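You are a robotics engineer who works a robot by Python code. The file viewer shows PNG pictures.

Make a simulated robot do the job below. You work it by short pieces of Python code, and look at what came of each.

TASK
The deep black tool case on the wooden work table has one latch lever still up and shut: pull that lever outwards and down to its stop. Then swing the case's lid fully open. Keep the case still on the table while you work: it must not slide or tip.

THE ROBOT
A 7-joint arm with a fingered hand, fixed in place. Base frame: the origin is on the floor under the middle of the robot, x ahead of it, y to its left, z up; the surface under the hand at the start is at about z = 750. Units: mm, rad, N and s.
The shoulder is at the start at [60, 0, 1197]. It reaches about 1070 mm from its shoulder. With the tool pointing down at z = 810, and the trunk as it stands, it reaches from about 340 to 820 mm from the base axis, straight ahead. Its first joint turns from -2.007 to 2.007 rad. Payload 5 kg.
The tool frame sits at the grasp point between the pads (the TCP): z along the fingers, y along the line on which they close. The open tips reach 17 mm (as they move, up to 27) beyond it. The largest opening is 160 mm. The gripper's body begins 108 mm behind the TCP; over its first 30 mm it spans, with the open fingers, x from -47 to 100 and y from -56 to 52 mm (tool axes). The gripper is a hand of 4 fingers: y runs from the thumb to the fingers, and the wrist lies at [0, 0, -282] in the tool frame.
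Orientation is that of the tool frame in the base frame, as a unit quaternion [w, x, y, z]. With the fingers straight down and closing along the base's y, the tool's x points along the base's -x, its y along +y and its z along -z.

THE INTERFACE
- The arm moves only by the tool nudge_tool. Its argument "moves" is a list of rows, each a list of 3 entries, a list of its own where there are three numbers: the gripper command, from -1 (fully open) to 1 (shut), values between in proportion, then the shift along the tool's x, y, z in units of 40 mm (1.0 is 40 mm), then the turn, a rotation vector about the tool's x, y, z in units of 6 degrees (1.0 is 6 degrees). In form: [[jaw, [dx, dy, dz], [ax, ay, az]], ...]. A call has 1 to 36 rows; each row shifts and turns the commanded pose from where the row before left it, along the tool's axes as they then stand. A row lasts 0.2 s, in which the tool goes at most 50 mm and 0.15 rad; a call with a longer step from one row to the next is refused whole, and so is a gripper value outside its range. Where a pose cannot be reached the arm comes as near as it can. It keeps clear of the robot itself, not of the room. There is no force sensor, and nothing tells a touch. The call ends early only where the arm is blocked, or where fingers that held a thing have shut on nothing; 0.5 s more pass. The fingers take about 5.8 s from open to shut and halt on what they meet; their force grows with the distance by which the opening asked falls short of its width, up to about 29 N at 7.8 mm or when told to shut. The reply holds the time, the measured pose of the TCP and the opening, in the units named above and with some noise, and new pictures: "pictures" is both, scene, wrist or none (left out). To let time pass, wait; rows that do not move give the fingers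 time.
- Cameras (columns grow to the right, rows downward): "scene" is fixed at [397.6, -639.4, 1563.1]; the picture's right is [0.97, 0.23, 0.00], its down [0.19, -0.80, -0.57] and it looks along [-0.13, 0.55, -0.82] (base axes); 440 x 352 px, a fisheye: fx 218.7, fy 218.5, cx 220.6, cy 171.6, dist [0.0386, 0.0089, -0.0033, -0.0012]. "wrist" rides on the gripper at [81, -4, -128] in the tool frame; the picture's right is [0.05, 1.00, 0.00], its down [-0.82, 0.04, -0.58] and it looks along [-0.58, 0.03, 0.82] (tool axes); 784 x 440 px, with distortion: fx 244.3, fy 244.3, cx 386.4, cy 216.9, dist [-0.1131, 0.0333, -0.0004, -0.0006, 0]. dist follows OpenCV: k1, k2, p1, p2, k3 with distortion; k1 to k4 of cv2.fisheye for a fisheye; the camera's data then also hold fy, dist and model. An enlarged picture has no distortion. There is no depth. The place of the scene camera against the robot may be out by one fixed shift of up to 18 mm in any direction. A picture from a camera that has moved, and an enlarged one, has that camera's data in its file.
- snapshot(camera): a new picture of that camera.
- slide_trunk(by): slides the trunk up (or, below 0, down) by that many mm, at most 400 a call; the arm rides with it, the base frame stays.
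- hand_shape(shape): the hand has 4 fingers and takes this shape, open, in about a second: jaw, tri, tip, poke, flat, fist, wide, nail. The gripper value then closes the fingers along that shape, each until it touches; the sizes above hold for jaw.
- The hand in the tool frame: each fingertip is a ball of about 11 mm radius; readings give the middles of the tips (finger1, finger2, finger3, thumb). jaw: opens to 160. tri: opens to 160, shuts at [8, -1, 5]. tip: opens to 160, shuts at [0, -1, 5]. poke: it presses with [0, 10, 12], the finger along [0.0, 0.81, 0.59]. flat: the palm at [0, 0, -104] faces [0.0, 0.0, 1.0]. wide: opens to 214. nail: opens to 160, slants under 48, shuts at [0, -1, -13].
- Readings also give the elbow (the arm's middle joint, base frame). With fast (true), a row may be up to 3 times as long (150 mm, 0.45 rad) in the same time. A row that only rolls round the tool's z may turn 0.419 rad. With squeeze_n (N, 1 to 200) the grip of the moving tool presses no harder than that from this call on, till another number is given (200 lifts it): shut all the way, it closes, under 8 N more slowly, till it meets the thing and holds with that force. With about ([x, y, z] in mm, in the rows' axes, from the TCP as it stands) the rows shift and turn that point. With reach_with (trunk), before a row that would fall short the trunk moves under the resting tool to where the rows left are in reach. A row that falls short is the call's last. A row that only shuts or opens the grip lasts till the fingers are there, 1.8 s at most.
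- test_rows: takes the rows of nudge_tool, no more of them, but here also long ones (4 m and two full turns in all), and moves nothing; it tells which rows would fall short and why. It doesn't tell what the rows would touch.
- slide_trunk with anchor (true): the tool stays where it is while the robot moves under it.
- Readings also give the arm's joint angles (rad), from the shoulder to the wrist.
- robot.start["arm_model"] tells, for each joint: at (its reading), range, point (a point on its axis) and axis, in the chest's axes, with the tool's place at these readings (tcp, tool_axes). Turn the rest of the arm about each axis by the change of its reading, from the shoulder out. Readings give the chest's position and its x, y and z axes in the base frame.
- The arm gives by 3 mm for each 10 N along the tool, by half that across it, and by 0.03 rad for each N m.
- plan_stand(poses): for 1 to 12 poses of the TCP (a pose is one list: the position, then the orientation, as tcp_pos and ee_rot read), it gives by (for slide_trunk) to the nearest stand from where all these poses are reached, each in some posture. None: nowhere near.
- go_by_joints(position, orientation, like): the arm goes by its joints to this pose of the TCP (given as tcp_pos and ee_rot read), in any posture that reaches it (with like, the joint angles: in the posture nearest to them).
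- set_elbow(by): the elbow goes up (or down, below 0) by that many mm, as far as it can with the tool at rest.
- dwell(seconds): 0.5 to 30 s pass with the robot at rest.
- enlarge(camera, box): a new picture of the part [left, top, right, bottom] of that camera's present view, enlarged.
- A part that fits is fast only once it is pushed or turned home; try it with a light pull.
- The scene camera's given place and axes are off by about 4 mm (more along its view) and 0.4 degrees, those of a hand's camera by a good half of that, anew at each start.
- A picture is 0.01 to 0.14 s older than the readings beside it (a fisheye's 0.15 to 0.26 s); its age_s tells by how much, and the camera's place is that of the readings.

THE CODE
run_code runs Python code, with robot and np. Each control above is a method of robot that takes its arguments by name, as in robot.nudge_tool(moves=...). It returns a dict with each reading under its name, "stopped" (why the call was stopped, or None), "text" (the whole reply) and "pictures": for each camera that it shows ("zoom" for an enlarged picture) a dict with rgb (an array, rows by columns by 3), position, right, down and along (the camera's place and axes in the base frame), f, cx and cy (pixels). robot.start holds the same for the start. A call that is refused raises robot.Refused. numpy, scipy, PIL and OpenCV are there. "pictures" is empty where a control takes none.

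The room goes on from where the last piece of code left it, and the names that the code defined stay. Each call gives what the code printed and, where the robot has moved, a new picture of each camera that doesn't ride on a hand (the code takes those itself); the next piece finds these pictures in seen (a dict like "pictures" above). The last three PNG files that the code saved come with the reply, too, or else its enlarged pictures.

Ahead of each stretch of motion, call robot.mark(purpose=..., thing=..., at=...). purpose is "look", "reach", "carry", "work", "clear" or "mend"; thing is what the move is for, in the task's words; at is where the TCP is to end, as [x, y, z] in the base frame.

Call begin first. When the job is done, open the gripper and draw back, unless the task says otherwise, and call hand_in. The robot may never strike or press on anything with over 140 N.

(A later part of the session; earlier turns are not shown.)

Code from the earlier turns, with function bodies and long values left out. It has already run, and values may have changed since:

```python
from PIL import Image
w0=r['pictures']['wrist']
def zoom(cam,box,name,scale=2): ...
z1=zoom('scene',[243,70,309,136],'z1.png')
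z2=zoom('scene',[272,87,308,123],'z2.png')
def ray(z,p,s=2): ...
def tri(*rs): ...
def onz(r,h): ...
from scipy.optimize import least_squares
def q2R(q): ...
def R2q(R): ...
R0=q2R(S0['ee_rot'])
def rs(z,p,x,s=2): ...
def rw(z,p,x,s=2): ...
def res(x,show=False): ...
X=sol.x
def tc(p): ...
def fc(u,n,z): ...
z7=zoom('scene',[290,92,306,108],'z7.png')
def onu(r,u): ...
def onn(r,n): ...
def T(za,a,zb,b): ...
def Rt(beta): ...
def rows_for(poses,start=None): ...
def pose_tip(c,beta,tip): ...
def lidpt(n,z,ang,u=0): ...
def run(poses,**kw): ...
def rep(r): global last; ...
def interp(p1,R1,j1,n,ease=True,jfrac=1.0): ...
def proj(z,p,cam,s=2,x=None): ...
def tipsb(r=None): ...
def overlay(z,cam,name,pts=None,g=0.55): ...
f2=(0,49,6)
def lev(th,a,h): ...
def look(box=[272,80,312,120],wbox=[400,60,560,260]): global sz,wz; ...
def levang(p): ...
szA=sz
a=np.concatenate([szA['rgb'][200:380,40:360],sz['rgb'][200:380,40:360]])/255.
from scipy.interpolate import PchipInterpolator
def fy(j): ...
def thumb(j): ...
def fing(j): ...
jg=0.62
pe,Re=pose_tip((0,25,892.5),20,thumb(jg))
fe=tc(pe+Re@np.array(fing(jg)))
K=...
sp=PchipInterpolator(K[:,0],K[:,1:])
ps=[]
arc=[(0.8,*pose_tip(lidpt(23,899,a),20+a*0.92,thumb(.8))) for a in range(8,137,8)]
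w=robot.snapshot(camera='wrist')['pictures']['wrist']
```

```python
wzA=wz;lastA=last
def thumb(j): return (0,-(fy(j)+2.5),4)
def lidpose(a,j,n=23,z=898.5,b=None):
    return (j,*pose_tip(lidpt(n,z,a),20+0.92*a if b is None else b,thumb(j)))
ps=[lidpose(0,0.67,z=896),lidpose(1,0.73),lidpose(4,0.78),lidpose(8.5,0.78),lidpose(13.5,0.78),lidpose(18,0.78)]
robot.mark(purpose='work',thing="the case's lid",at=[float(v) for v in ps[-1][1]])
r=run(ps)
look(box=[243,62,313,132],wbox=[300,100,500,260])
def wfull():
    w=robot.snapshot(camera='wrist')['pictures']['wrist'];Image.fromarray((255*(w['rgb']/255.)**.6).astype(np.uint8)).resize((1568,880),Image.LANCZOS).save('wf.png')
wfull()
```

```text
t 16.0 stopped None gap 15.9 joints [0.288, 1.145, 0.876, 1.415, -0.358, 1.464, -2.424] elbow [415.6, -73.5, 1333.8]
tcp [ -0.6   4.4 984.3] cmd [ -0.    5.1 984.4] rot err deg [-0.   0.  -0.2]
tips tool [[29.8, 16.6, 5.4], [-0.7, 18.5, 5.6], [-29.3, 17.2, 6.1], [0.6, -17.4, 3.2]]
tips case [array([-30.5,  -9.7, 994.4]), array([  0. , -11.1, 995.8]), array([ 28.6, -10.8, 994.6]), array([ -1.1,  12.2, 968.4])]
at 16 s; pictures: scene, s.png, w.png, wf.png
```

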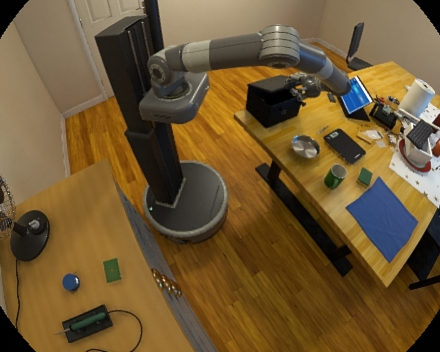

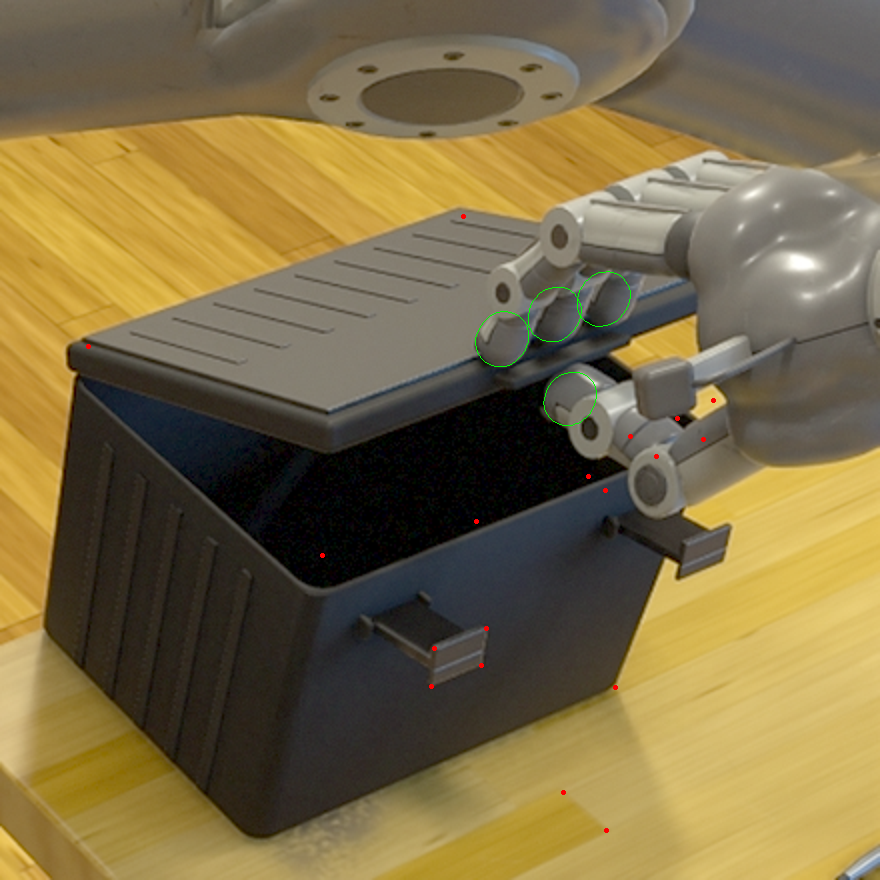

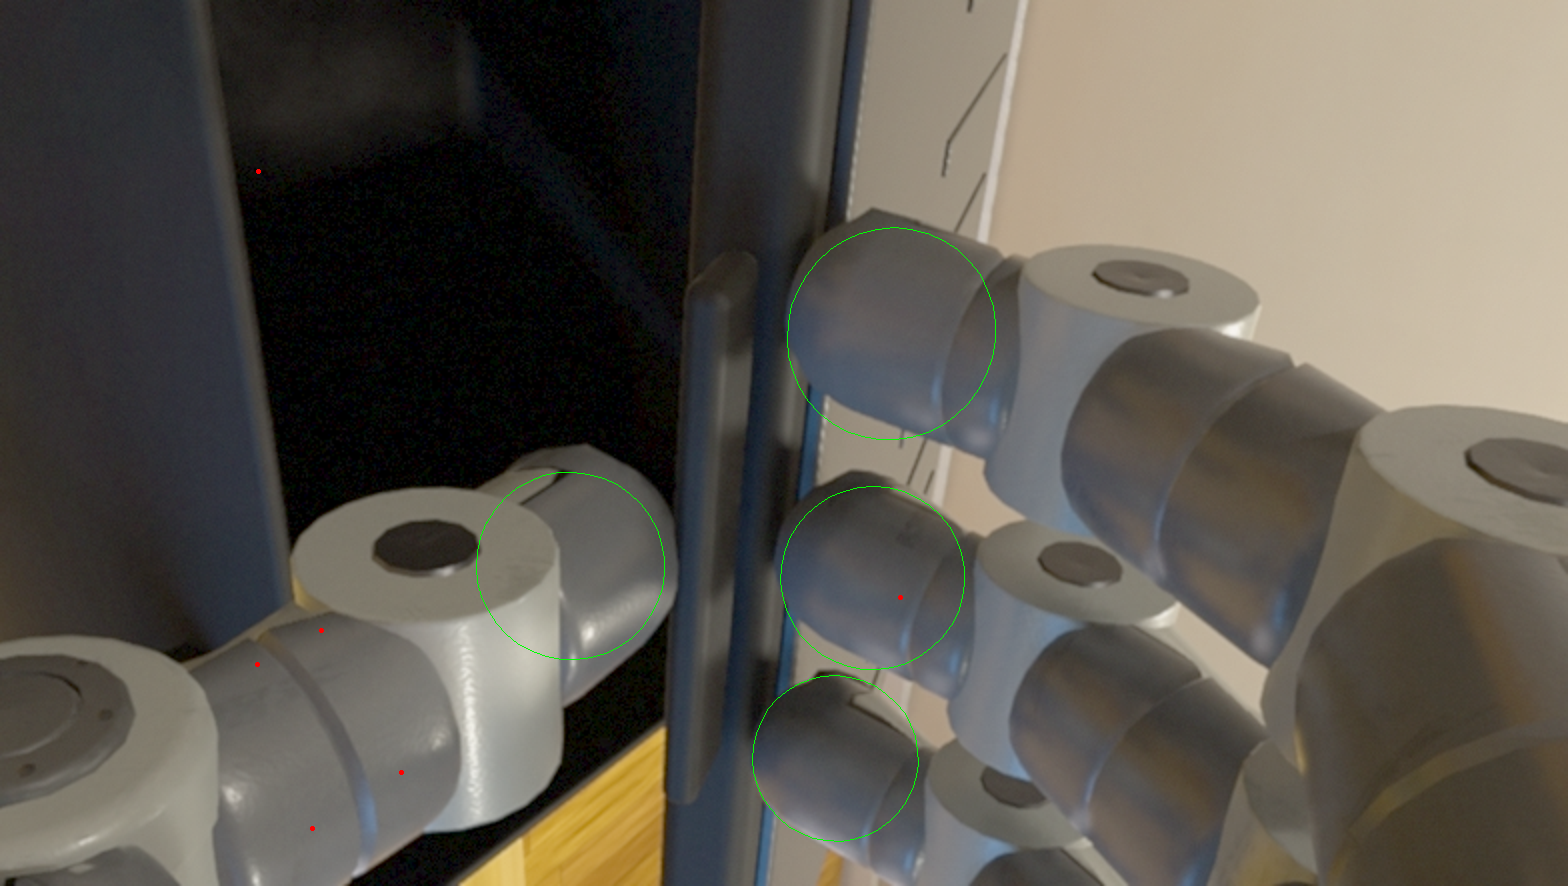

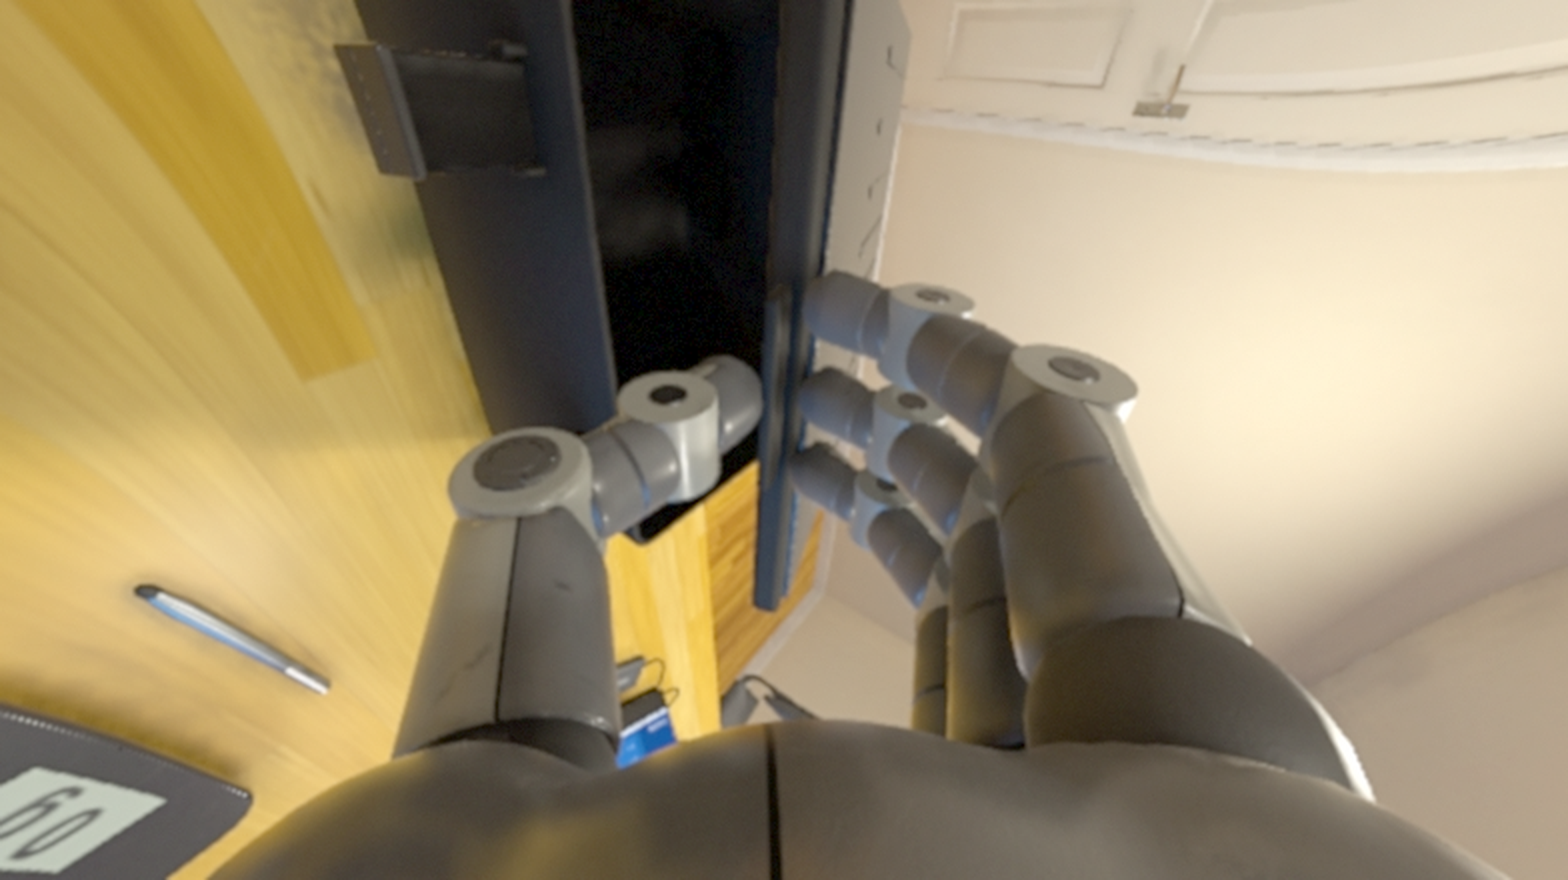

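```python
szB=sz;wzB=wz
L0=dict(FL=onu(rs(z1,(346,479),X),-118.4),BL=onu(rs(z1,(93,253),X),-118.4),BR=onu(rs(z1,(500,111),X),118.4),FR=onu(rs(z1,(775,313),X),118.4))
print(L0)
obs=[dict(FL=onu(rs(sz,(328,411),X),-118.4),BL=onu(rs(sz,(84,339),X),-118.4),BR=onu(rs(sz,(460,208),X),118.4))]
print(obs)
def fith():
    def f(x):
        r=[(x[0]+191)/10*0.5,(x[1]-905)/10*.5]
        for o,a in zip(obs,x[2:]):
            a=np.radians(a);M=np.array([[np.cos(a),-np.sin(a)],[np.sin(a),np.cos(a)]])
            for k in o: r+=list(x[:2]+M@(L0[k][1:]-x[:2])-o[k][1:])
        return r
    s=least_squares(f,[-191,905]+[45]*len(obs));print(s.x,np.array(s.fun));return s.x
hx=fith()
def inlid(p,ang,Hh):
    a=np.radians(-ang);M=np.array([[np.cos(a),-np.sin(a)],[np.sin(a),np.cos(a)]]);return Hh+M@(tc(p)[1:]-Hh)
print([inlid(t,hx[2],hx[:2]) for t in tipsb()])
_=zoom('scene',[272,72,308,108],'c.png')
```

```text
{'FL': array([-118.4,   -0.7,  922.3]), 'BL': array([-118.4, -183.1,  923.2]), 'BR': array([ 118.4, -185. ,  921.3]), 'FR': array([118.4,   0.4, 920.8])}
[{'FL': array([-118.4,  -16.2,  984.9]), 'BL': array([-118.4, -187.3,  924.8]), 'BR': array([ 118.4, -187.9,  924.1])}]
[-192.   911.4   19.4] [-0.   0.3  1.   0.3 -0.3  0.7 -0.8 -1. ]
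[array([  7.5, 929. ]), array([  6.7, 930.9]), array([  6.6, 929.6]), array([ 19.6, 897.2])]
c.png {'position': array([ 397.6, -639.4, 1563.1]), 'right': array([1. , 0.2, 0. ]), 'down': array([ 0.2, -0.8, -0.6]), 'along': array([-0.1,  0.6, -0.8]), 'f': 1641.4, 'cx': -349.4, 'cy': 888.7, 'age_s': 0.245} (440, 440, 3)
at 16 s; pictures: c.png
```

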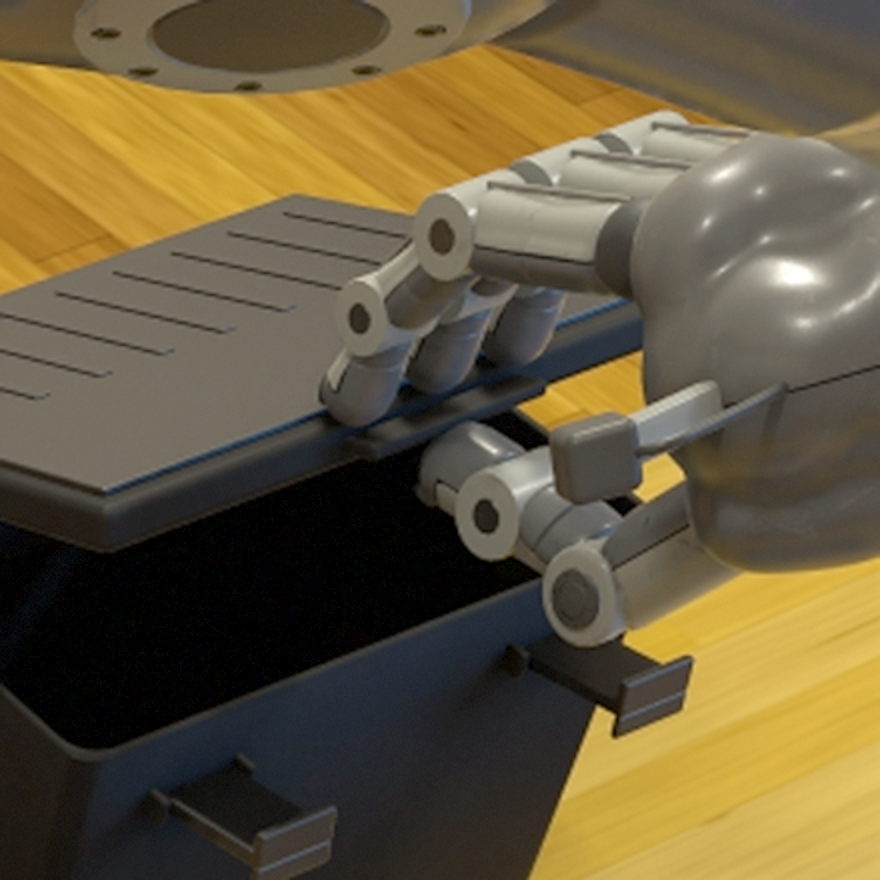

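```python
H=np.array([-191.5,909.])
ps=[lidpose(a,0.72,n=22.5,z=897.5) for a in (22,27,33.5,40.5,47.5,54,59)]
robot.mark(purpose='work',thing="the case's lid",at=[float(v) for v in ps[-1][1]])
r=run(ps)
look(box=[230,40,320,132],wbox=[300,100,500,260])
wfull()
```

```text
t 17.9 stopped None gap 21.2 joints [-0.028, 0.572, 0.824, 1.653, -0.503, 1.269, -1.847] elbow [294.0, 35.5, 1504.6]
tcp [  -0.6  -93.2 1097.3] cmd [   0.   -93.2 1096.8] rot err deg [-0.1 -0.1 -0.1]
tips tool [[30.1, 19.4, 5.6], [-0.2, 20.4, 5.5], [-29.5, 19.9, 6.1], [-0.2, -19.5, 2.2]]
tips case [array([ -30.7, -113.4, 1097.1]), array([  -0.4, -114.3, 1097.6]), array([  28.9, -114. , 1096.9]), array([  -0.4,  -75. , 1089.9])]
at 18 s; pictures: scene, s.png, w.png, wf.png
```

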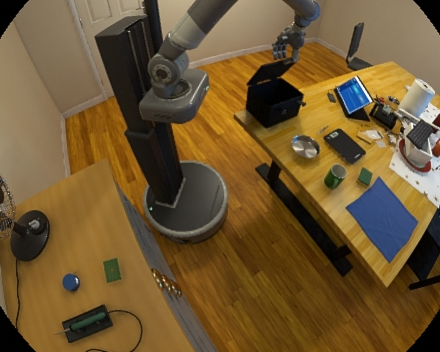

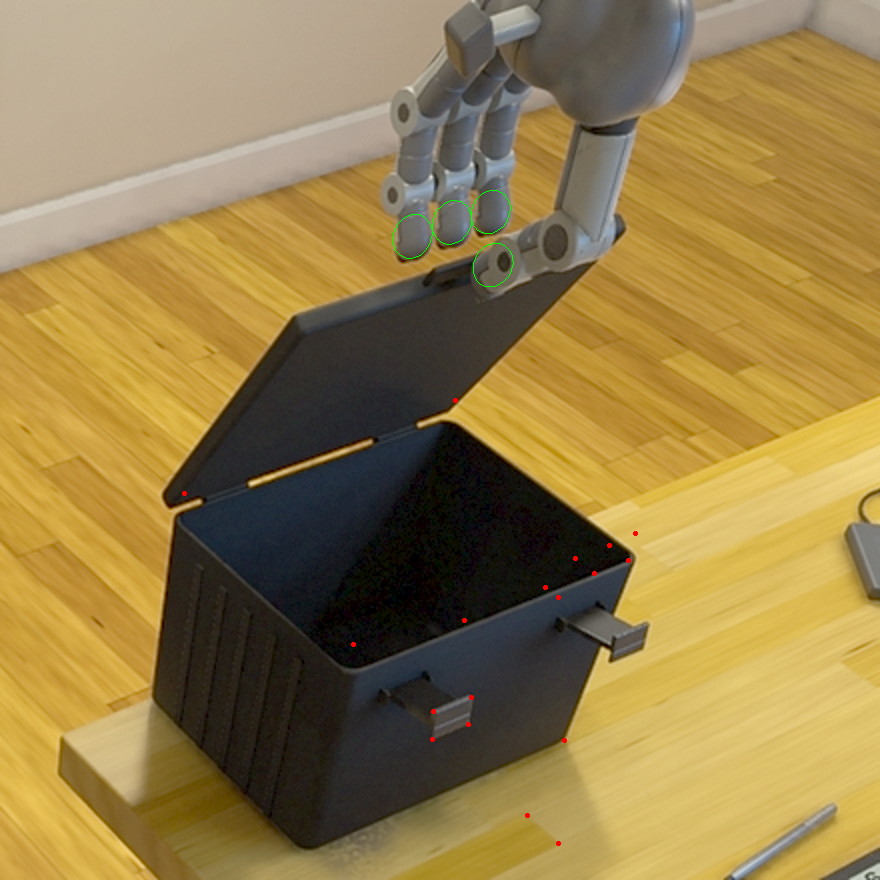

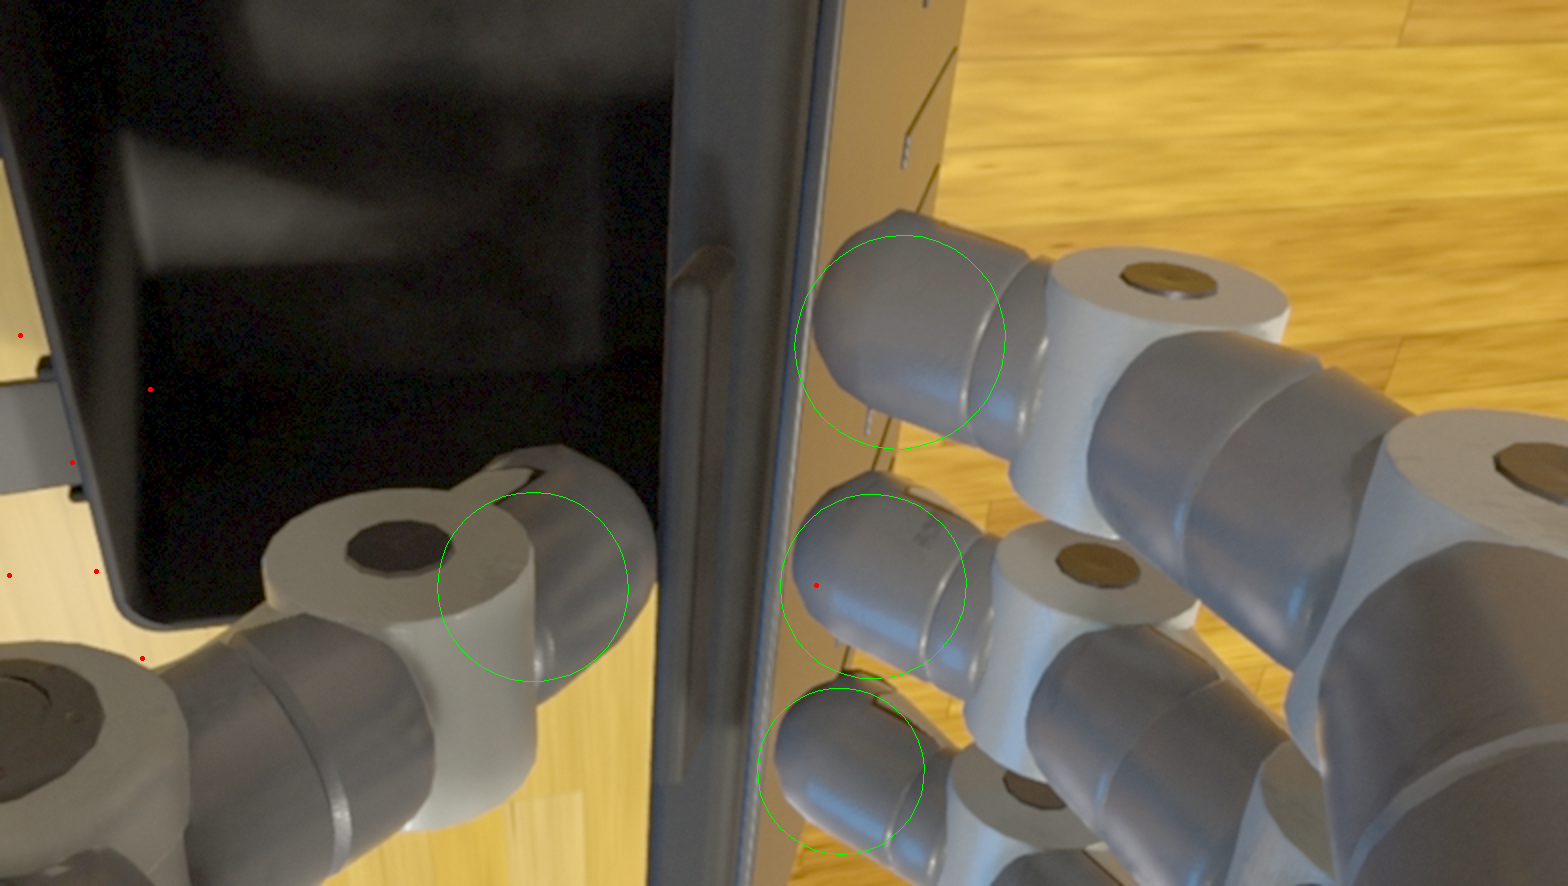

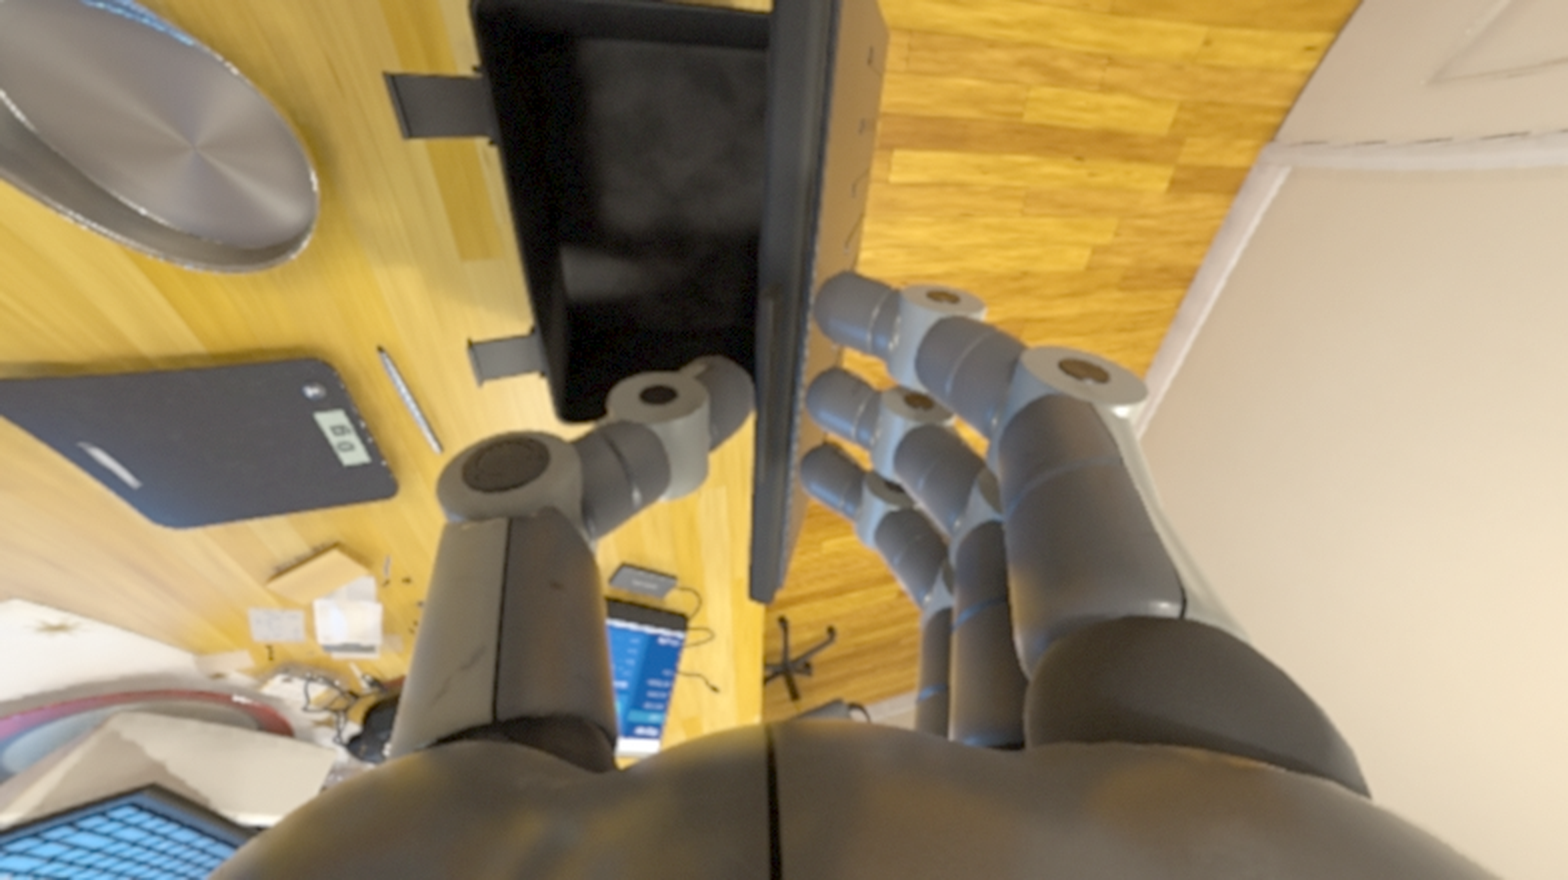

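```python
wzC=wz;szC=sz
for z,a,b in ((wzA,(647,790),(672,288)),(wzB,(688,802),(722,296)),(wzC,(680,782),(705,288))):
    p=onu(rw(z,a,X),34);q=onu(rw(z,b,X),-34.5);print(p,q,np.hypot(*(p[1:]-H)),np.hypot(*(q[1:]-H)),np.degrees(np.arctan2(p[2]-H[1],p[1]-H[0])))
zc=zoom('scene',[243,55,299,95],'c.png',scale=3)
```

```text
[ 34.   20.8 914.4] [-34.5  23.  916. ] 212.32057012495721 214.58639822262649 1.4661234194060222
[ 34.    3.8 981.3] [-34.5   2.7 980.8] 208.26898615499343 206.99575757542362 20.317742990888828
[  34.   -94.4 1088.9] [ -34.5  -94.3 1088.2] 204.4454301610321 203.8776032116606 61.6422890523792
c.png {'position': array([ 397.6, -639.4, 1563.1]), 'right': array([1. , 0.2, 0. ]), 'down': array([ 0.2, -0.8, -0.6]), 'along': array([-0.1,  0.6, -0.8]), 'f': 1458.3, 'cx': -155.7, 'cy': 929.3, 'age_s': 0.253} (440, 440, 3)
at 18 s; pictures: c.png
```

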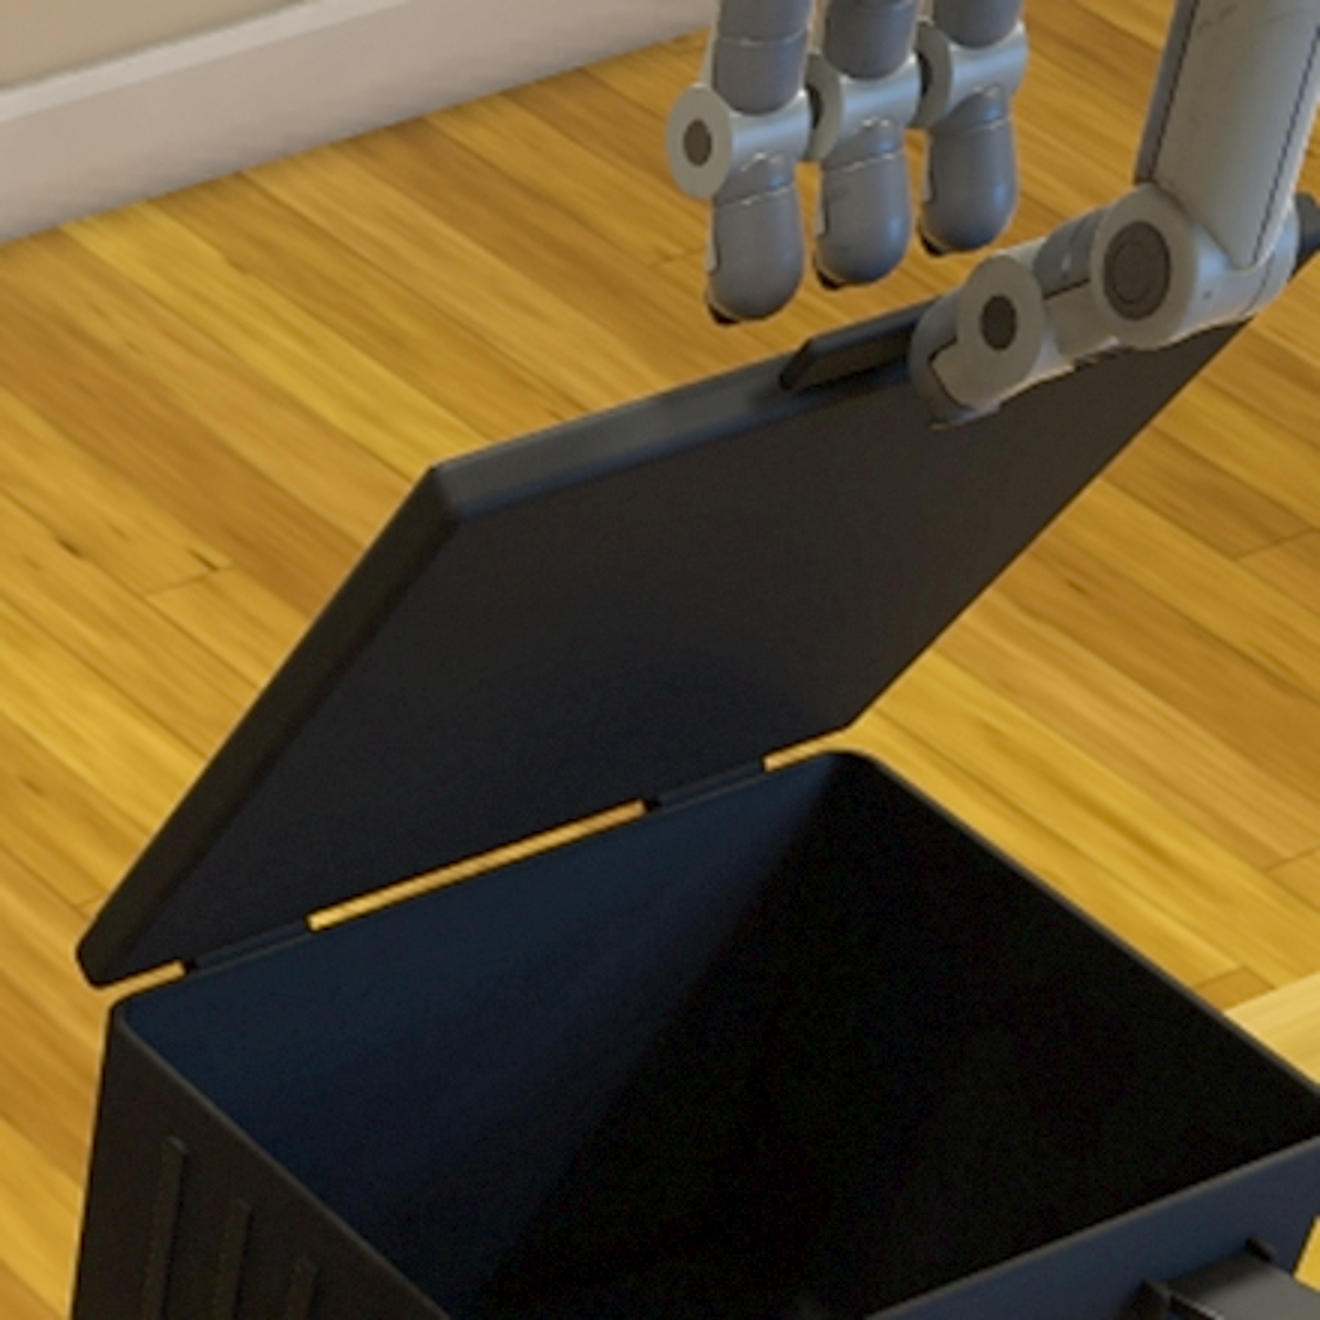

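```python
zB=_
for z,a,s in ((z7,(228,493),2),(zB,(368,452),2),(zc,(806,341),3)):
    p=onu(rs(z,a,X,s),-35);print('tabOL',p,np.hypot(*(p[1:]-H)),np.degrees(np.arctan2(p[2]-H[1],p[1]-H[0])))
for z,a,s in ((z2,(108,495),2),(zB,(105,550),2),(zc,(462,517),3)):
    p=onu(rs(z,a,X,s),-124);print('lid low corner',p,np.hypot(*(p[1:]-H)),np.degrees(np.arctan2(p[2]-H[1],p[1]-H[0])))
print('lid back low',onu(rs(zc,(103,987),X,3),-124),onu(rs(zc,(848,726),X,3),124))
print('rim back',onu(rs(zc,(122,1000),X,3),-119),onu(rs(zc,(835,752),X,3),117))
for a in [(183,968),(310,922),(645,806),(766,764)]: print('hinge ends',onn(rs(zc,a,X,3),-192))
# tool-frame view: tab length in px gives the distance
for z,a,b in ((wzA,(647,790),(672,288)),(wzB,(688,802),(722,296)),(wzC,(680,782),(705,288))):
    C=np.array([z['right'],z['down'],z['along']]).T
    Ct=R0.T@np.array([w0['right'],w0['down'],w0['along']]).T
    out=[]
    for px,xx in ((a,-34),(b,34.5)):
        d=Ct@C.T@ray(z,px)[1];o=np.array([81,-4,-128.]);out.append(o+d*(xx-o[0])/d[0])
    print(out)
print([ (np.hypot(*(tc(t)[1:]-H))) for t in tipsb()])
_=zoom('wrist',[350,130,430,260],'c.png')
```

```text
tabOL [-35.   20.1 914.7] 211.6958307830654 1.5410433866910558
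tabOL [-35.    5.  982.4] 209.78235039819563 20.467260085422073
tabOL [ -35.   -87.5 1091. ] 209.6174566192509 60.26331861007826
lid low corner [-124.     8.8  909.3] 200.3036801880138 0.08088600051110346
lid low corner [-124.    -4.7  973.9] 197.73484413940557 19.158066100538253
lid low corner [-124.   -86.8 1076.9] 197.86685685217216 58.04735142725976
lid back low [-124.  -187.4  911.6] [ 124.  -192.4  906.9]
rim back [-119.  -185.4  907.5] [ 117.  -188.2  903.7]
hinge ends [ -95.2 -192.   905.2]
hinge ends [ -55.2 -192.   905.5]
hinge ends [  54.7 -192.   904.7]
hinge ends [  96.  -192.   904.5]
[array([-34. ,  -5.8,   1.7]), array([34.5, -5. ,  1.2])]
[array([-34. ,  -0.4,  -0.3]), array([34.5,  0.1, -0.4])]
[array([-34. ,  -1.5,   3.6]), array([34.5, -1.6,  1.7])]
[np.float64(203.71821579030856), np.float64(203.74688494176155), np.float64(203.2507758807171), np.float64(215.13309350067092)]
c.png {'position': array([ 426.7,  303.9, 1218.3]), 'right': array([-0.7,  0.7,  0.3]), 'down': array([0.7, 0.5, 0.6]), 'along': array([ 0.2,  0.6, -0.8]), 'f': 821.9, 'cx': 379.4, 'cy': 297.4, 'age_s': 0.023} (443, 784, 3)
at 18 s; pictures: c.png
```

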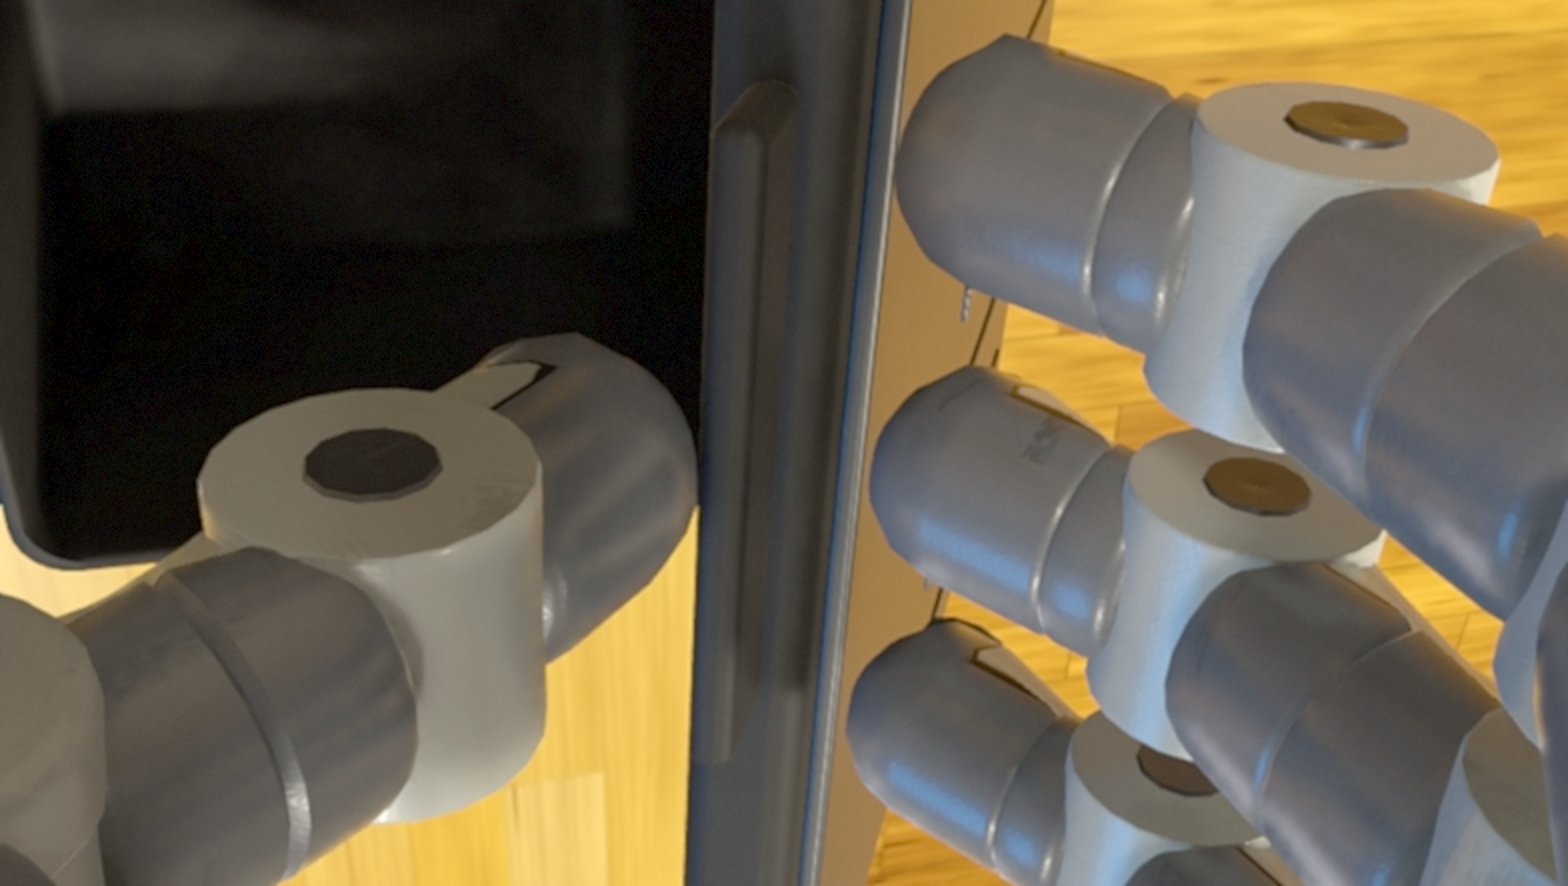

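```python
H=np.array([-191.,905.5])
ps=[lidpose(a,0.72,n=22.5,z=897.5,b=a+15) for a in (63,69,75.5,81.5,86.5,90)]
robot.mark(purpose='work',thing="the case's lid",at=[float(v) for v in ps[-1][1]])
r=run(ps)
look(box=[225,35,315,132],wbox=[300,100,500,260])
zc=zoom('scene',[235,40,291,96],'c.png',scale=3)
```

```text
t 19.5 stopped None gap 20.5 joints [-0.649, 0.552, 0.625, 1.531, -1.033, 1.567, -1.377] elbow [230.2, 158.0, 1509.2]
tcp [  -3.8 -207.3 1118. ] cmd [  -0.  -206.9 1116.7] rot err deg [ 0.2 -0.3  0.1]
tips tool [[30.1, 19.4, 5.6], [-0.2, 20.4, 5.5], [-29.5, 19.9, 6.1], [-0.8, -20.4, 3.0]]
tips case [array([ -33.8, -224.6, 1107.3]), array([  -3.5, -225.6, 1107.3]), array([  25.8, -224.9, 1107.1]), array([  -3. , -186.9, 1120.5])]
c.png {'position': array([ 397.6, -639.4, 1563.1]), 'right': array([1. , 0.2, 0. ]), 'down': array([ 0.2, -0.8, -0.6]), 'along': array([-0.1,  0.6, -0.8]), 'f': 1294.4, 'cx': -66.3, 'cy': 904.9, 'age_s': 0.226} (440, 440, 3)
at 19 s; pictures: scene, s.png, w.png, c.png
```

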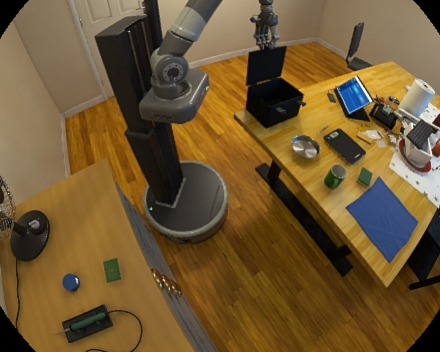

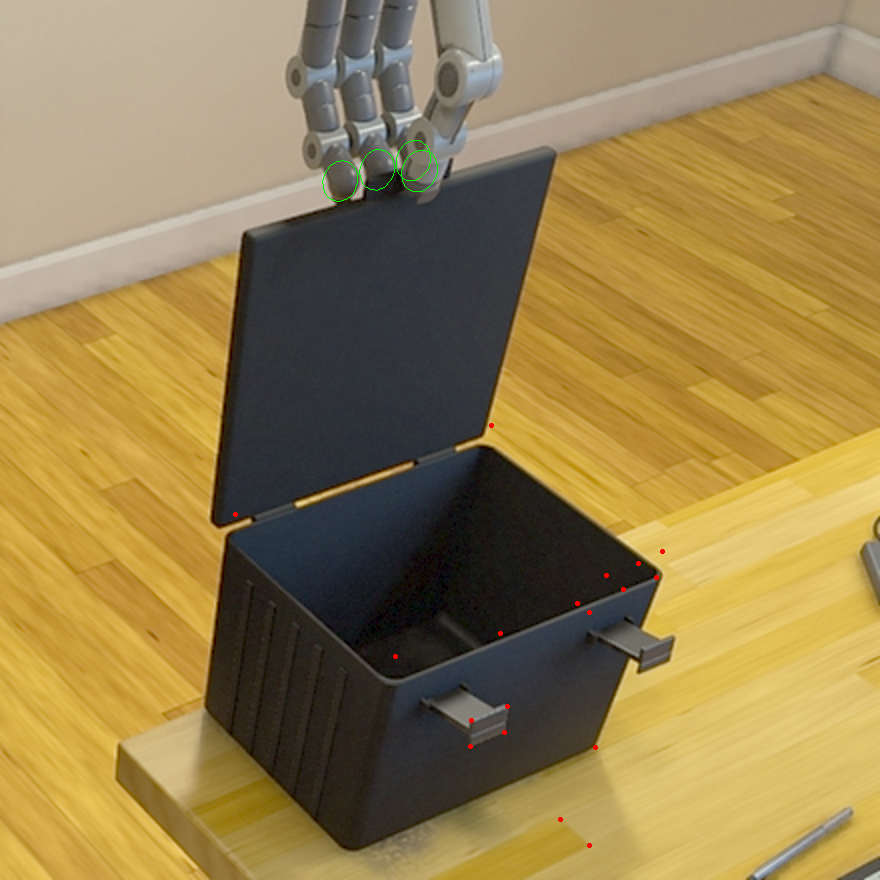

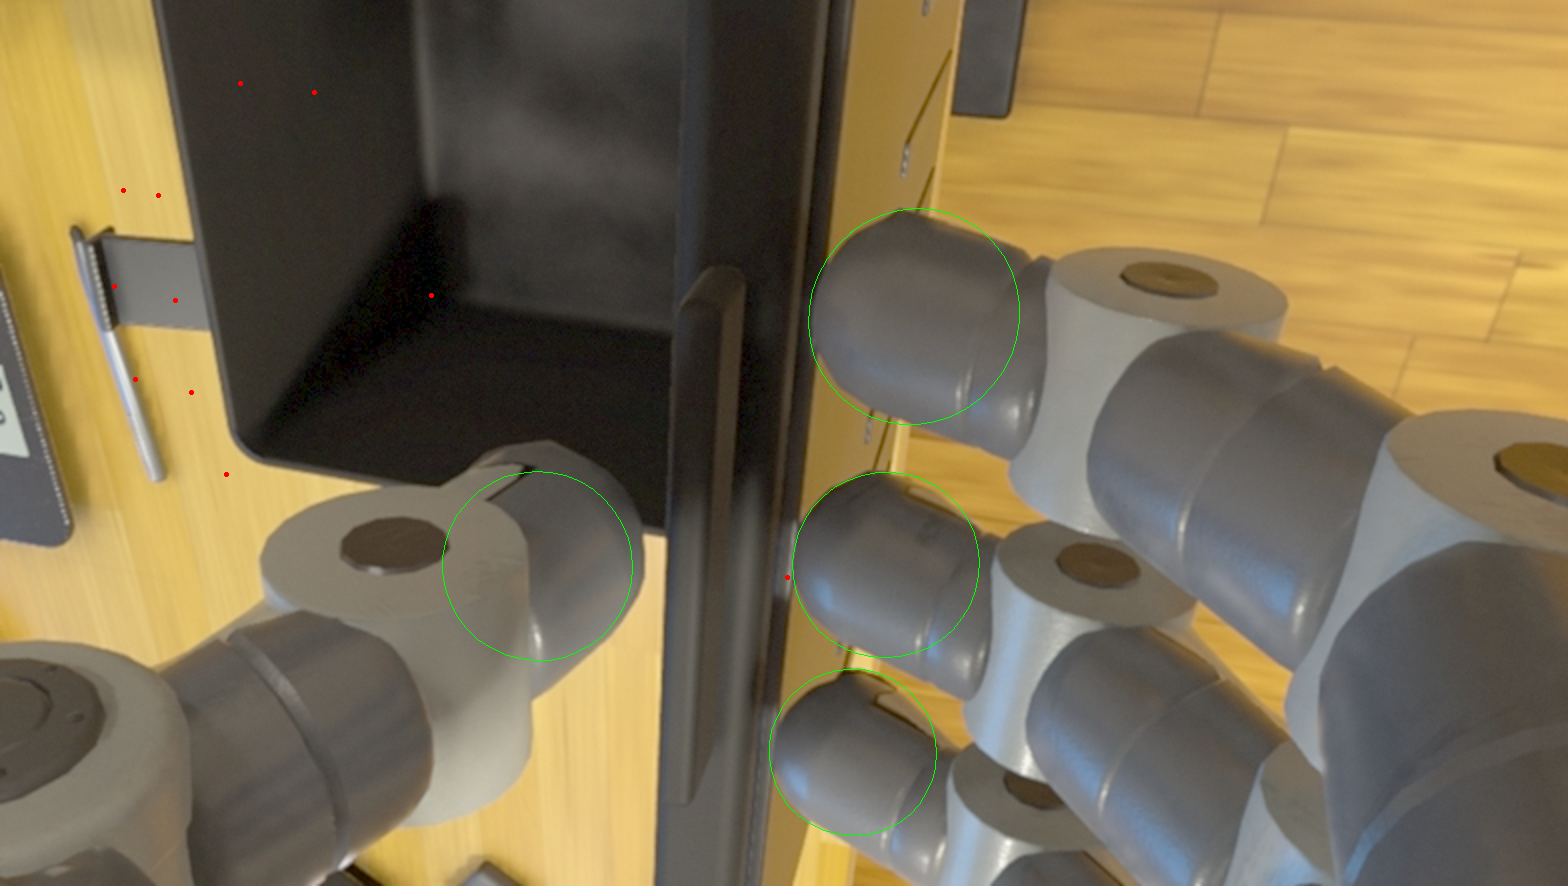

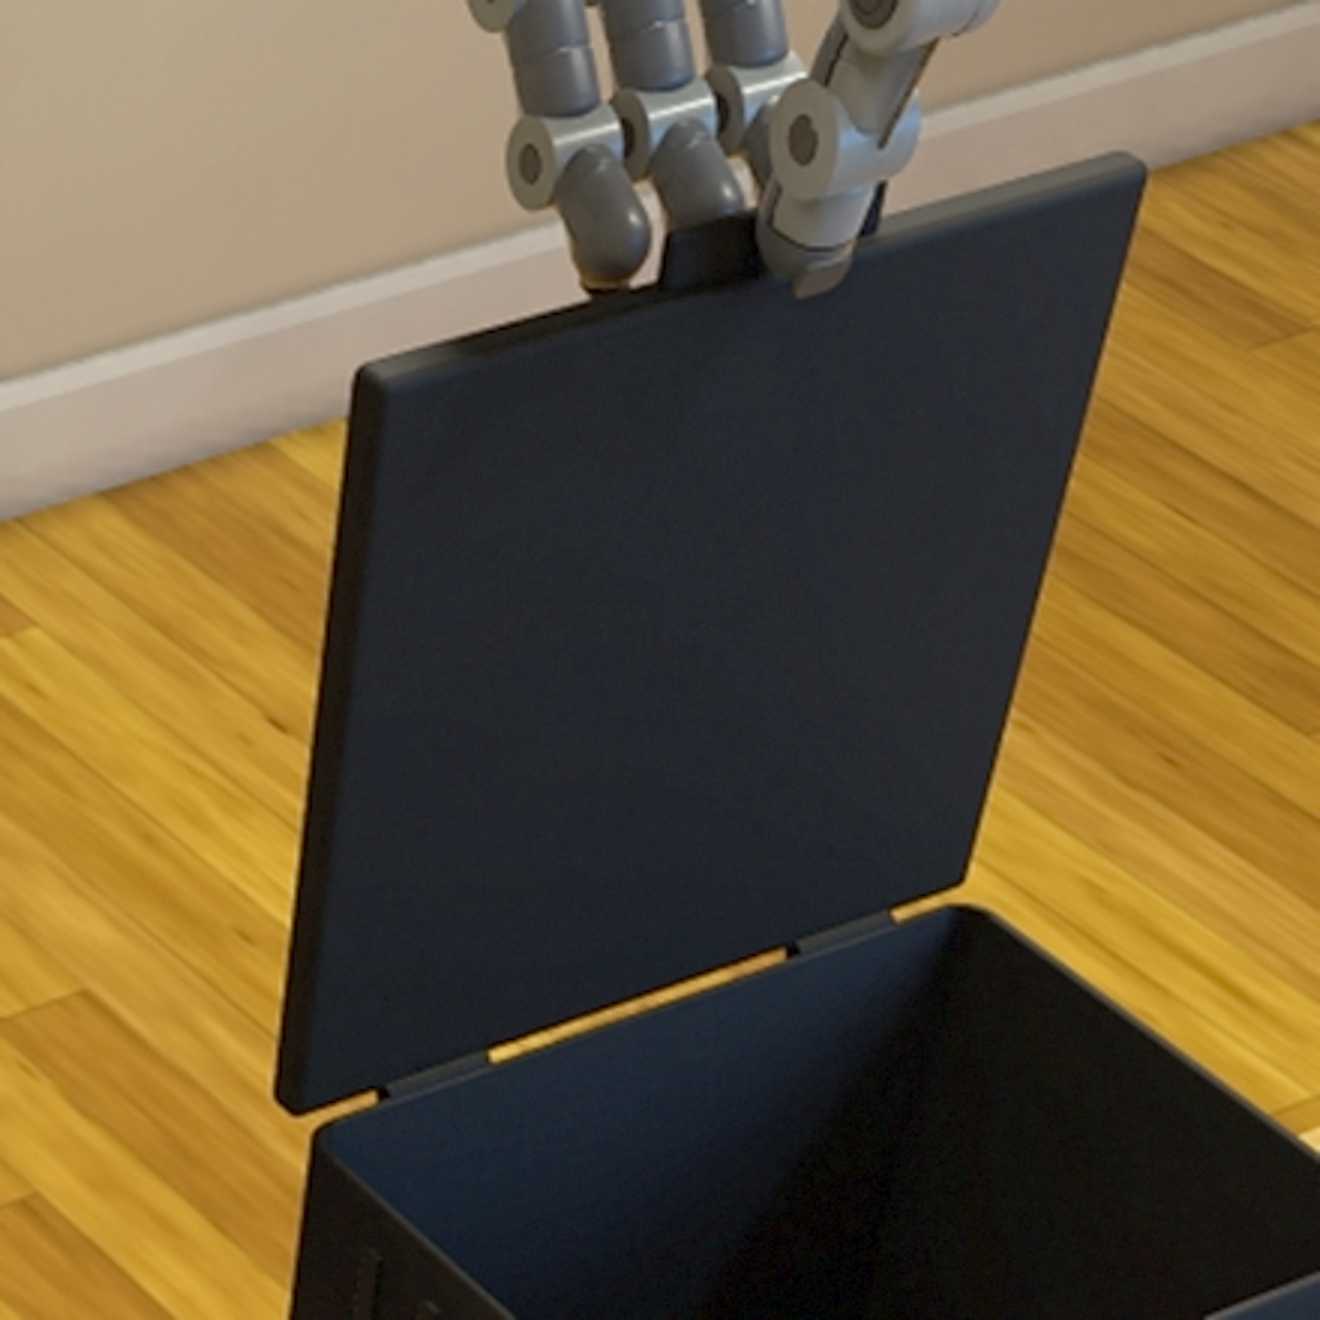

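```python
def backpose(a,j,n=3,z=932.5,b=None):
    return (j,*pose_tip(lidpt(n,z,a),a+13 if b is None else b,fing(j)))
ps=[backpose(a,j,n=n,b=b) for a,j,n,b in ((94,0.66,8,107),(97,0.59,6,109),(100,0.52,4,111),(102.5,0.46,3,113),(104,0.42,3,114))]
for j,p,R in ps:
    t=tc(p+R@np.array(thumb(j)))[1:]-H;print(np.hypot(*t),np.degrees(np.arctan2(t[1],t[0]))+2.1)
robot.mark(purpose='work',thing="the case's lid",at=[float(v) for v in ps[-1][1]])
r=run(ps)
look(box=[225,35,315,132],wbox=[300,100,500,260])
zc90=zc
zc=zoom('scene',[228,40,284,96],'c.png',scale=3)
```

```text
213.16340148140299 90.45268401895787
212.13769563316825 91.87608750694841
211.08484518859308 93.27075055732847
211.24691857066907 94.44773531402217
211.8425607777481 95.07671942646093
t 21.0 stopped None gap 46.7 joints [-0.827, 0.63, 0.55, 1.45, -1.194, 1.717, -1.337] elbow [216.8, 202.0, 1491.6]
tcp [  -3.1 -235.1 1108.6] cmd [   0.  -236.2 1106.2] rot err deg [-0.3 -0.3 -0.2]
tips tool [[29.8, 33.9, 6.0], [-0.1, 34.2, 6.2], [-30.1, 34.0, 5.9], [0.1, -36.0, 4.4]]
tips case [array([ -33. , -263.6, 1089.4]), array([  -3.1, -263.9, 1089.2]), array([  26.9, -264. , 1089.6]), array([  -3.1, -200.4, 1119. ])]
c.png {'position': array([ 397.6, -639.4, 1563.1]), 'right': array([1. , 0.2, 0. ]), 'down': array([ 0.2, -0.8, -0.6]), 'along': array([-0.1,  0.6, -0.8]), 'f': 1312.0, 'cx': -22.7, 'cy': 910.5, 'age_s': 0.232} (440, 440, 3)
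at 21 s; pictures: scene, s.png, w.png, c.png
```

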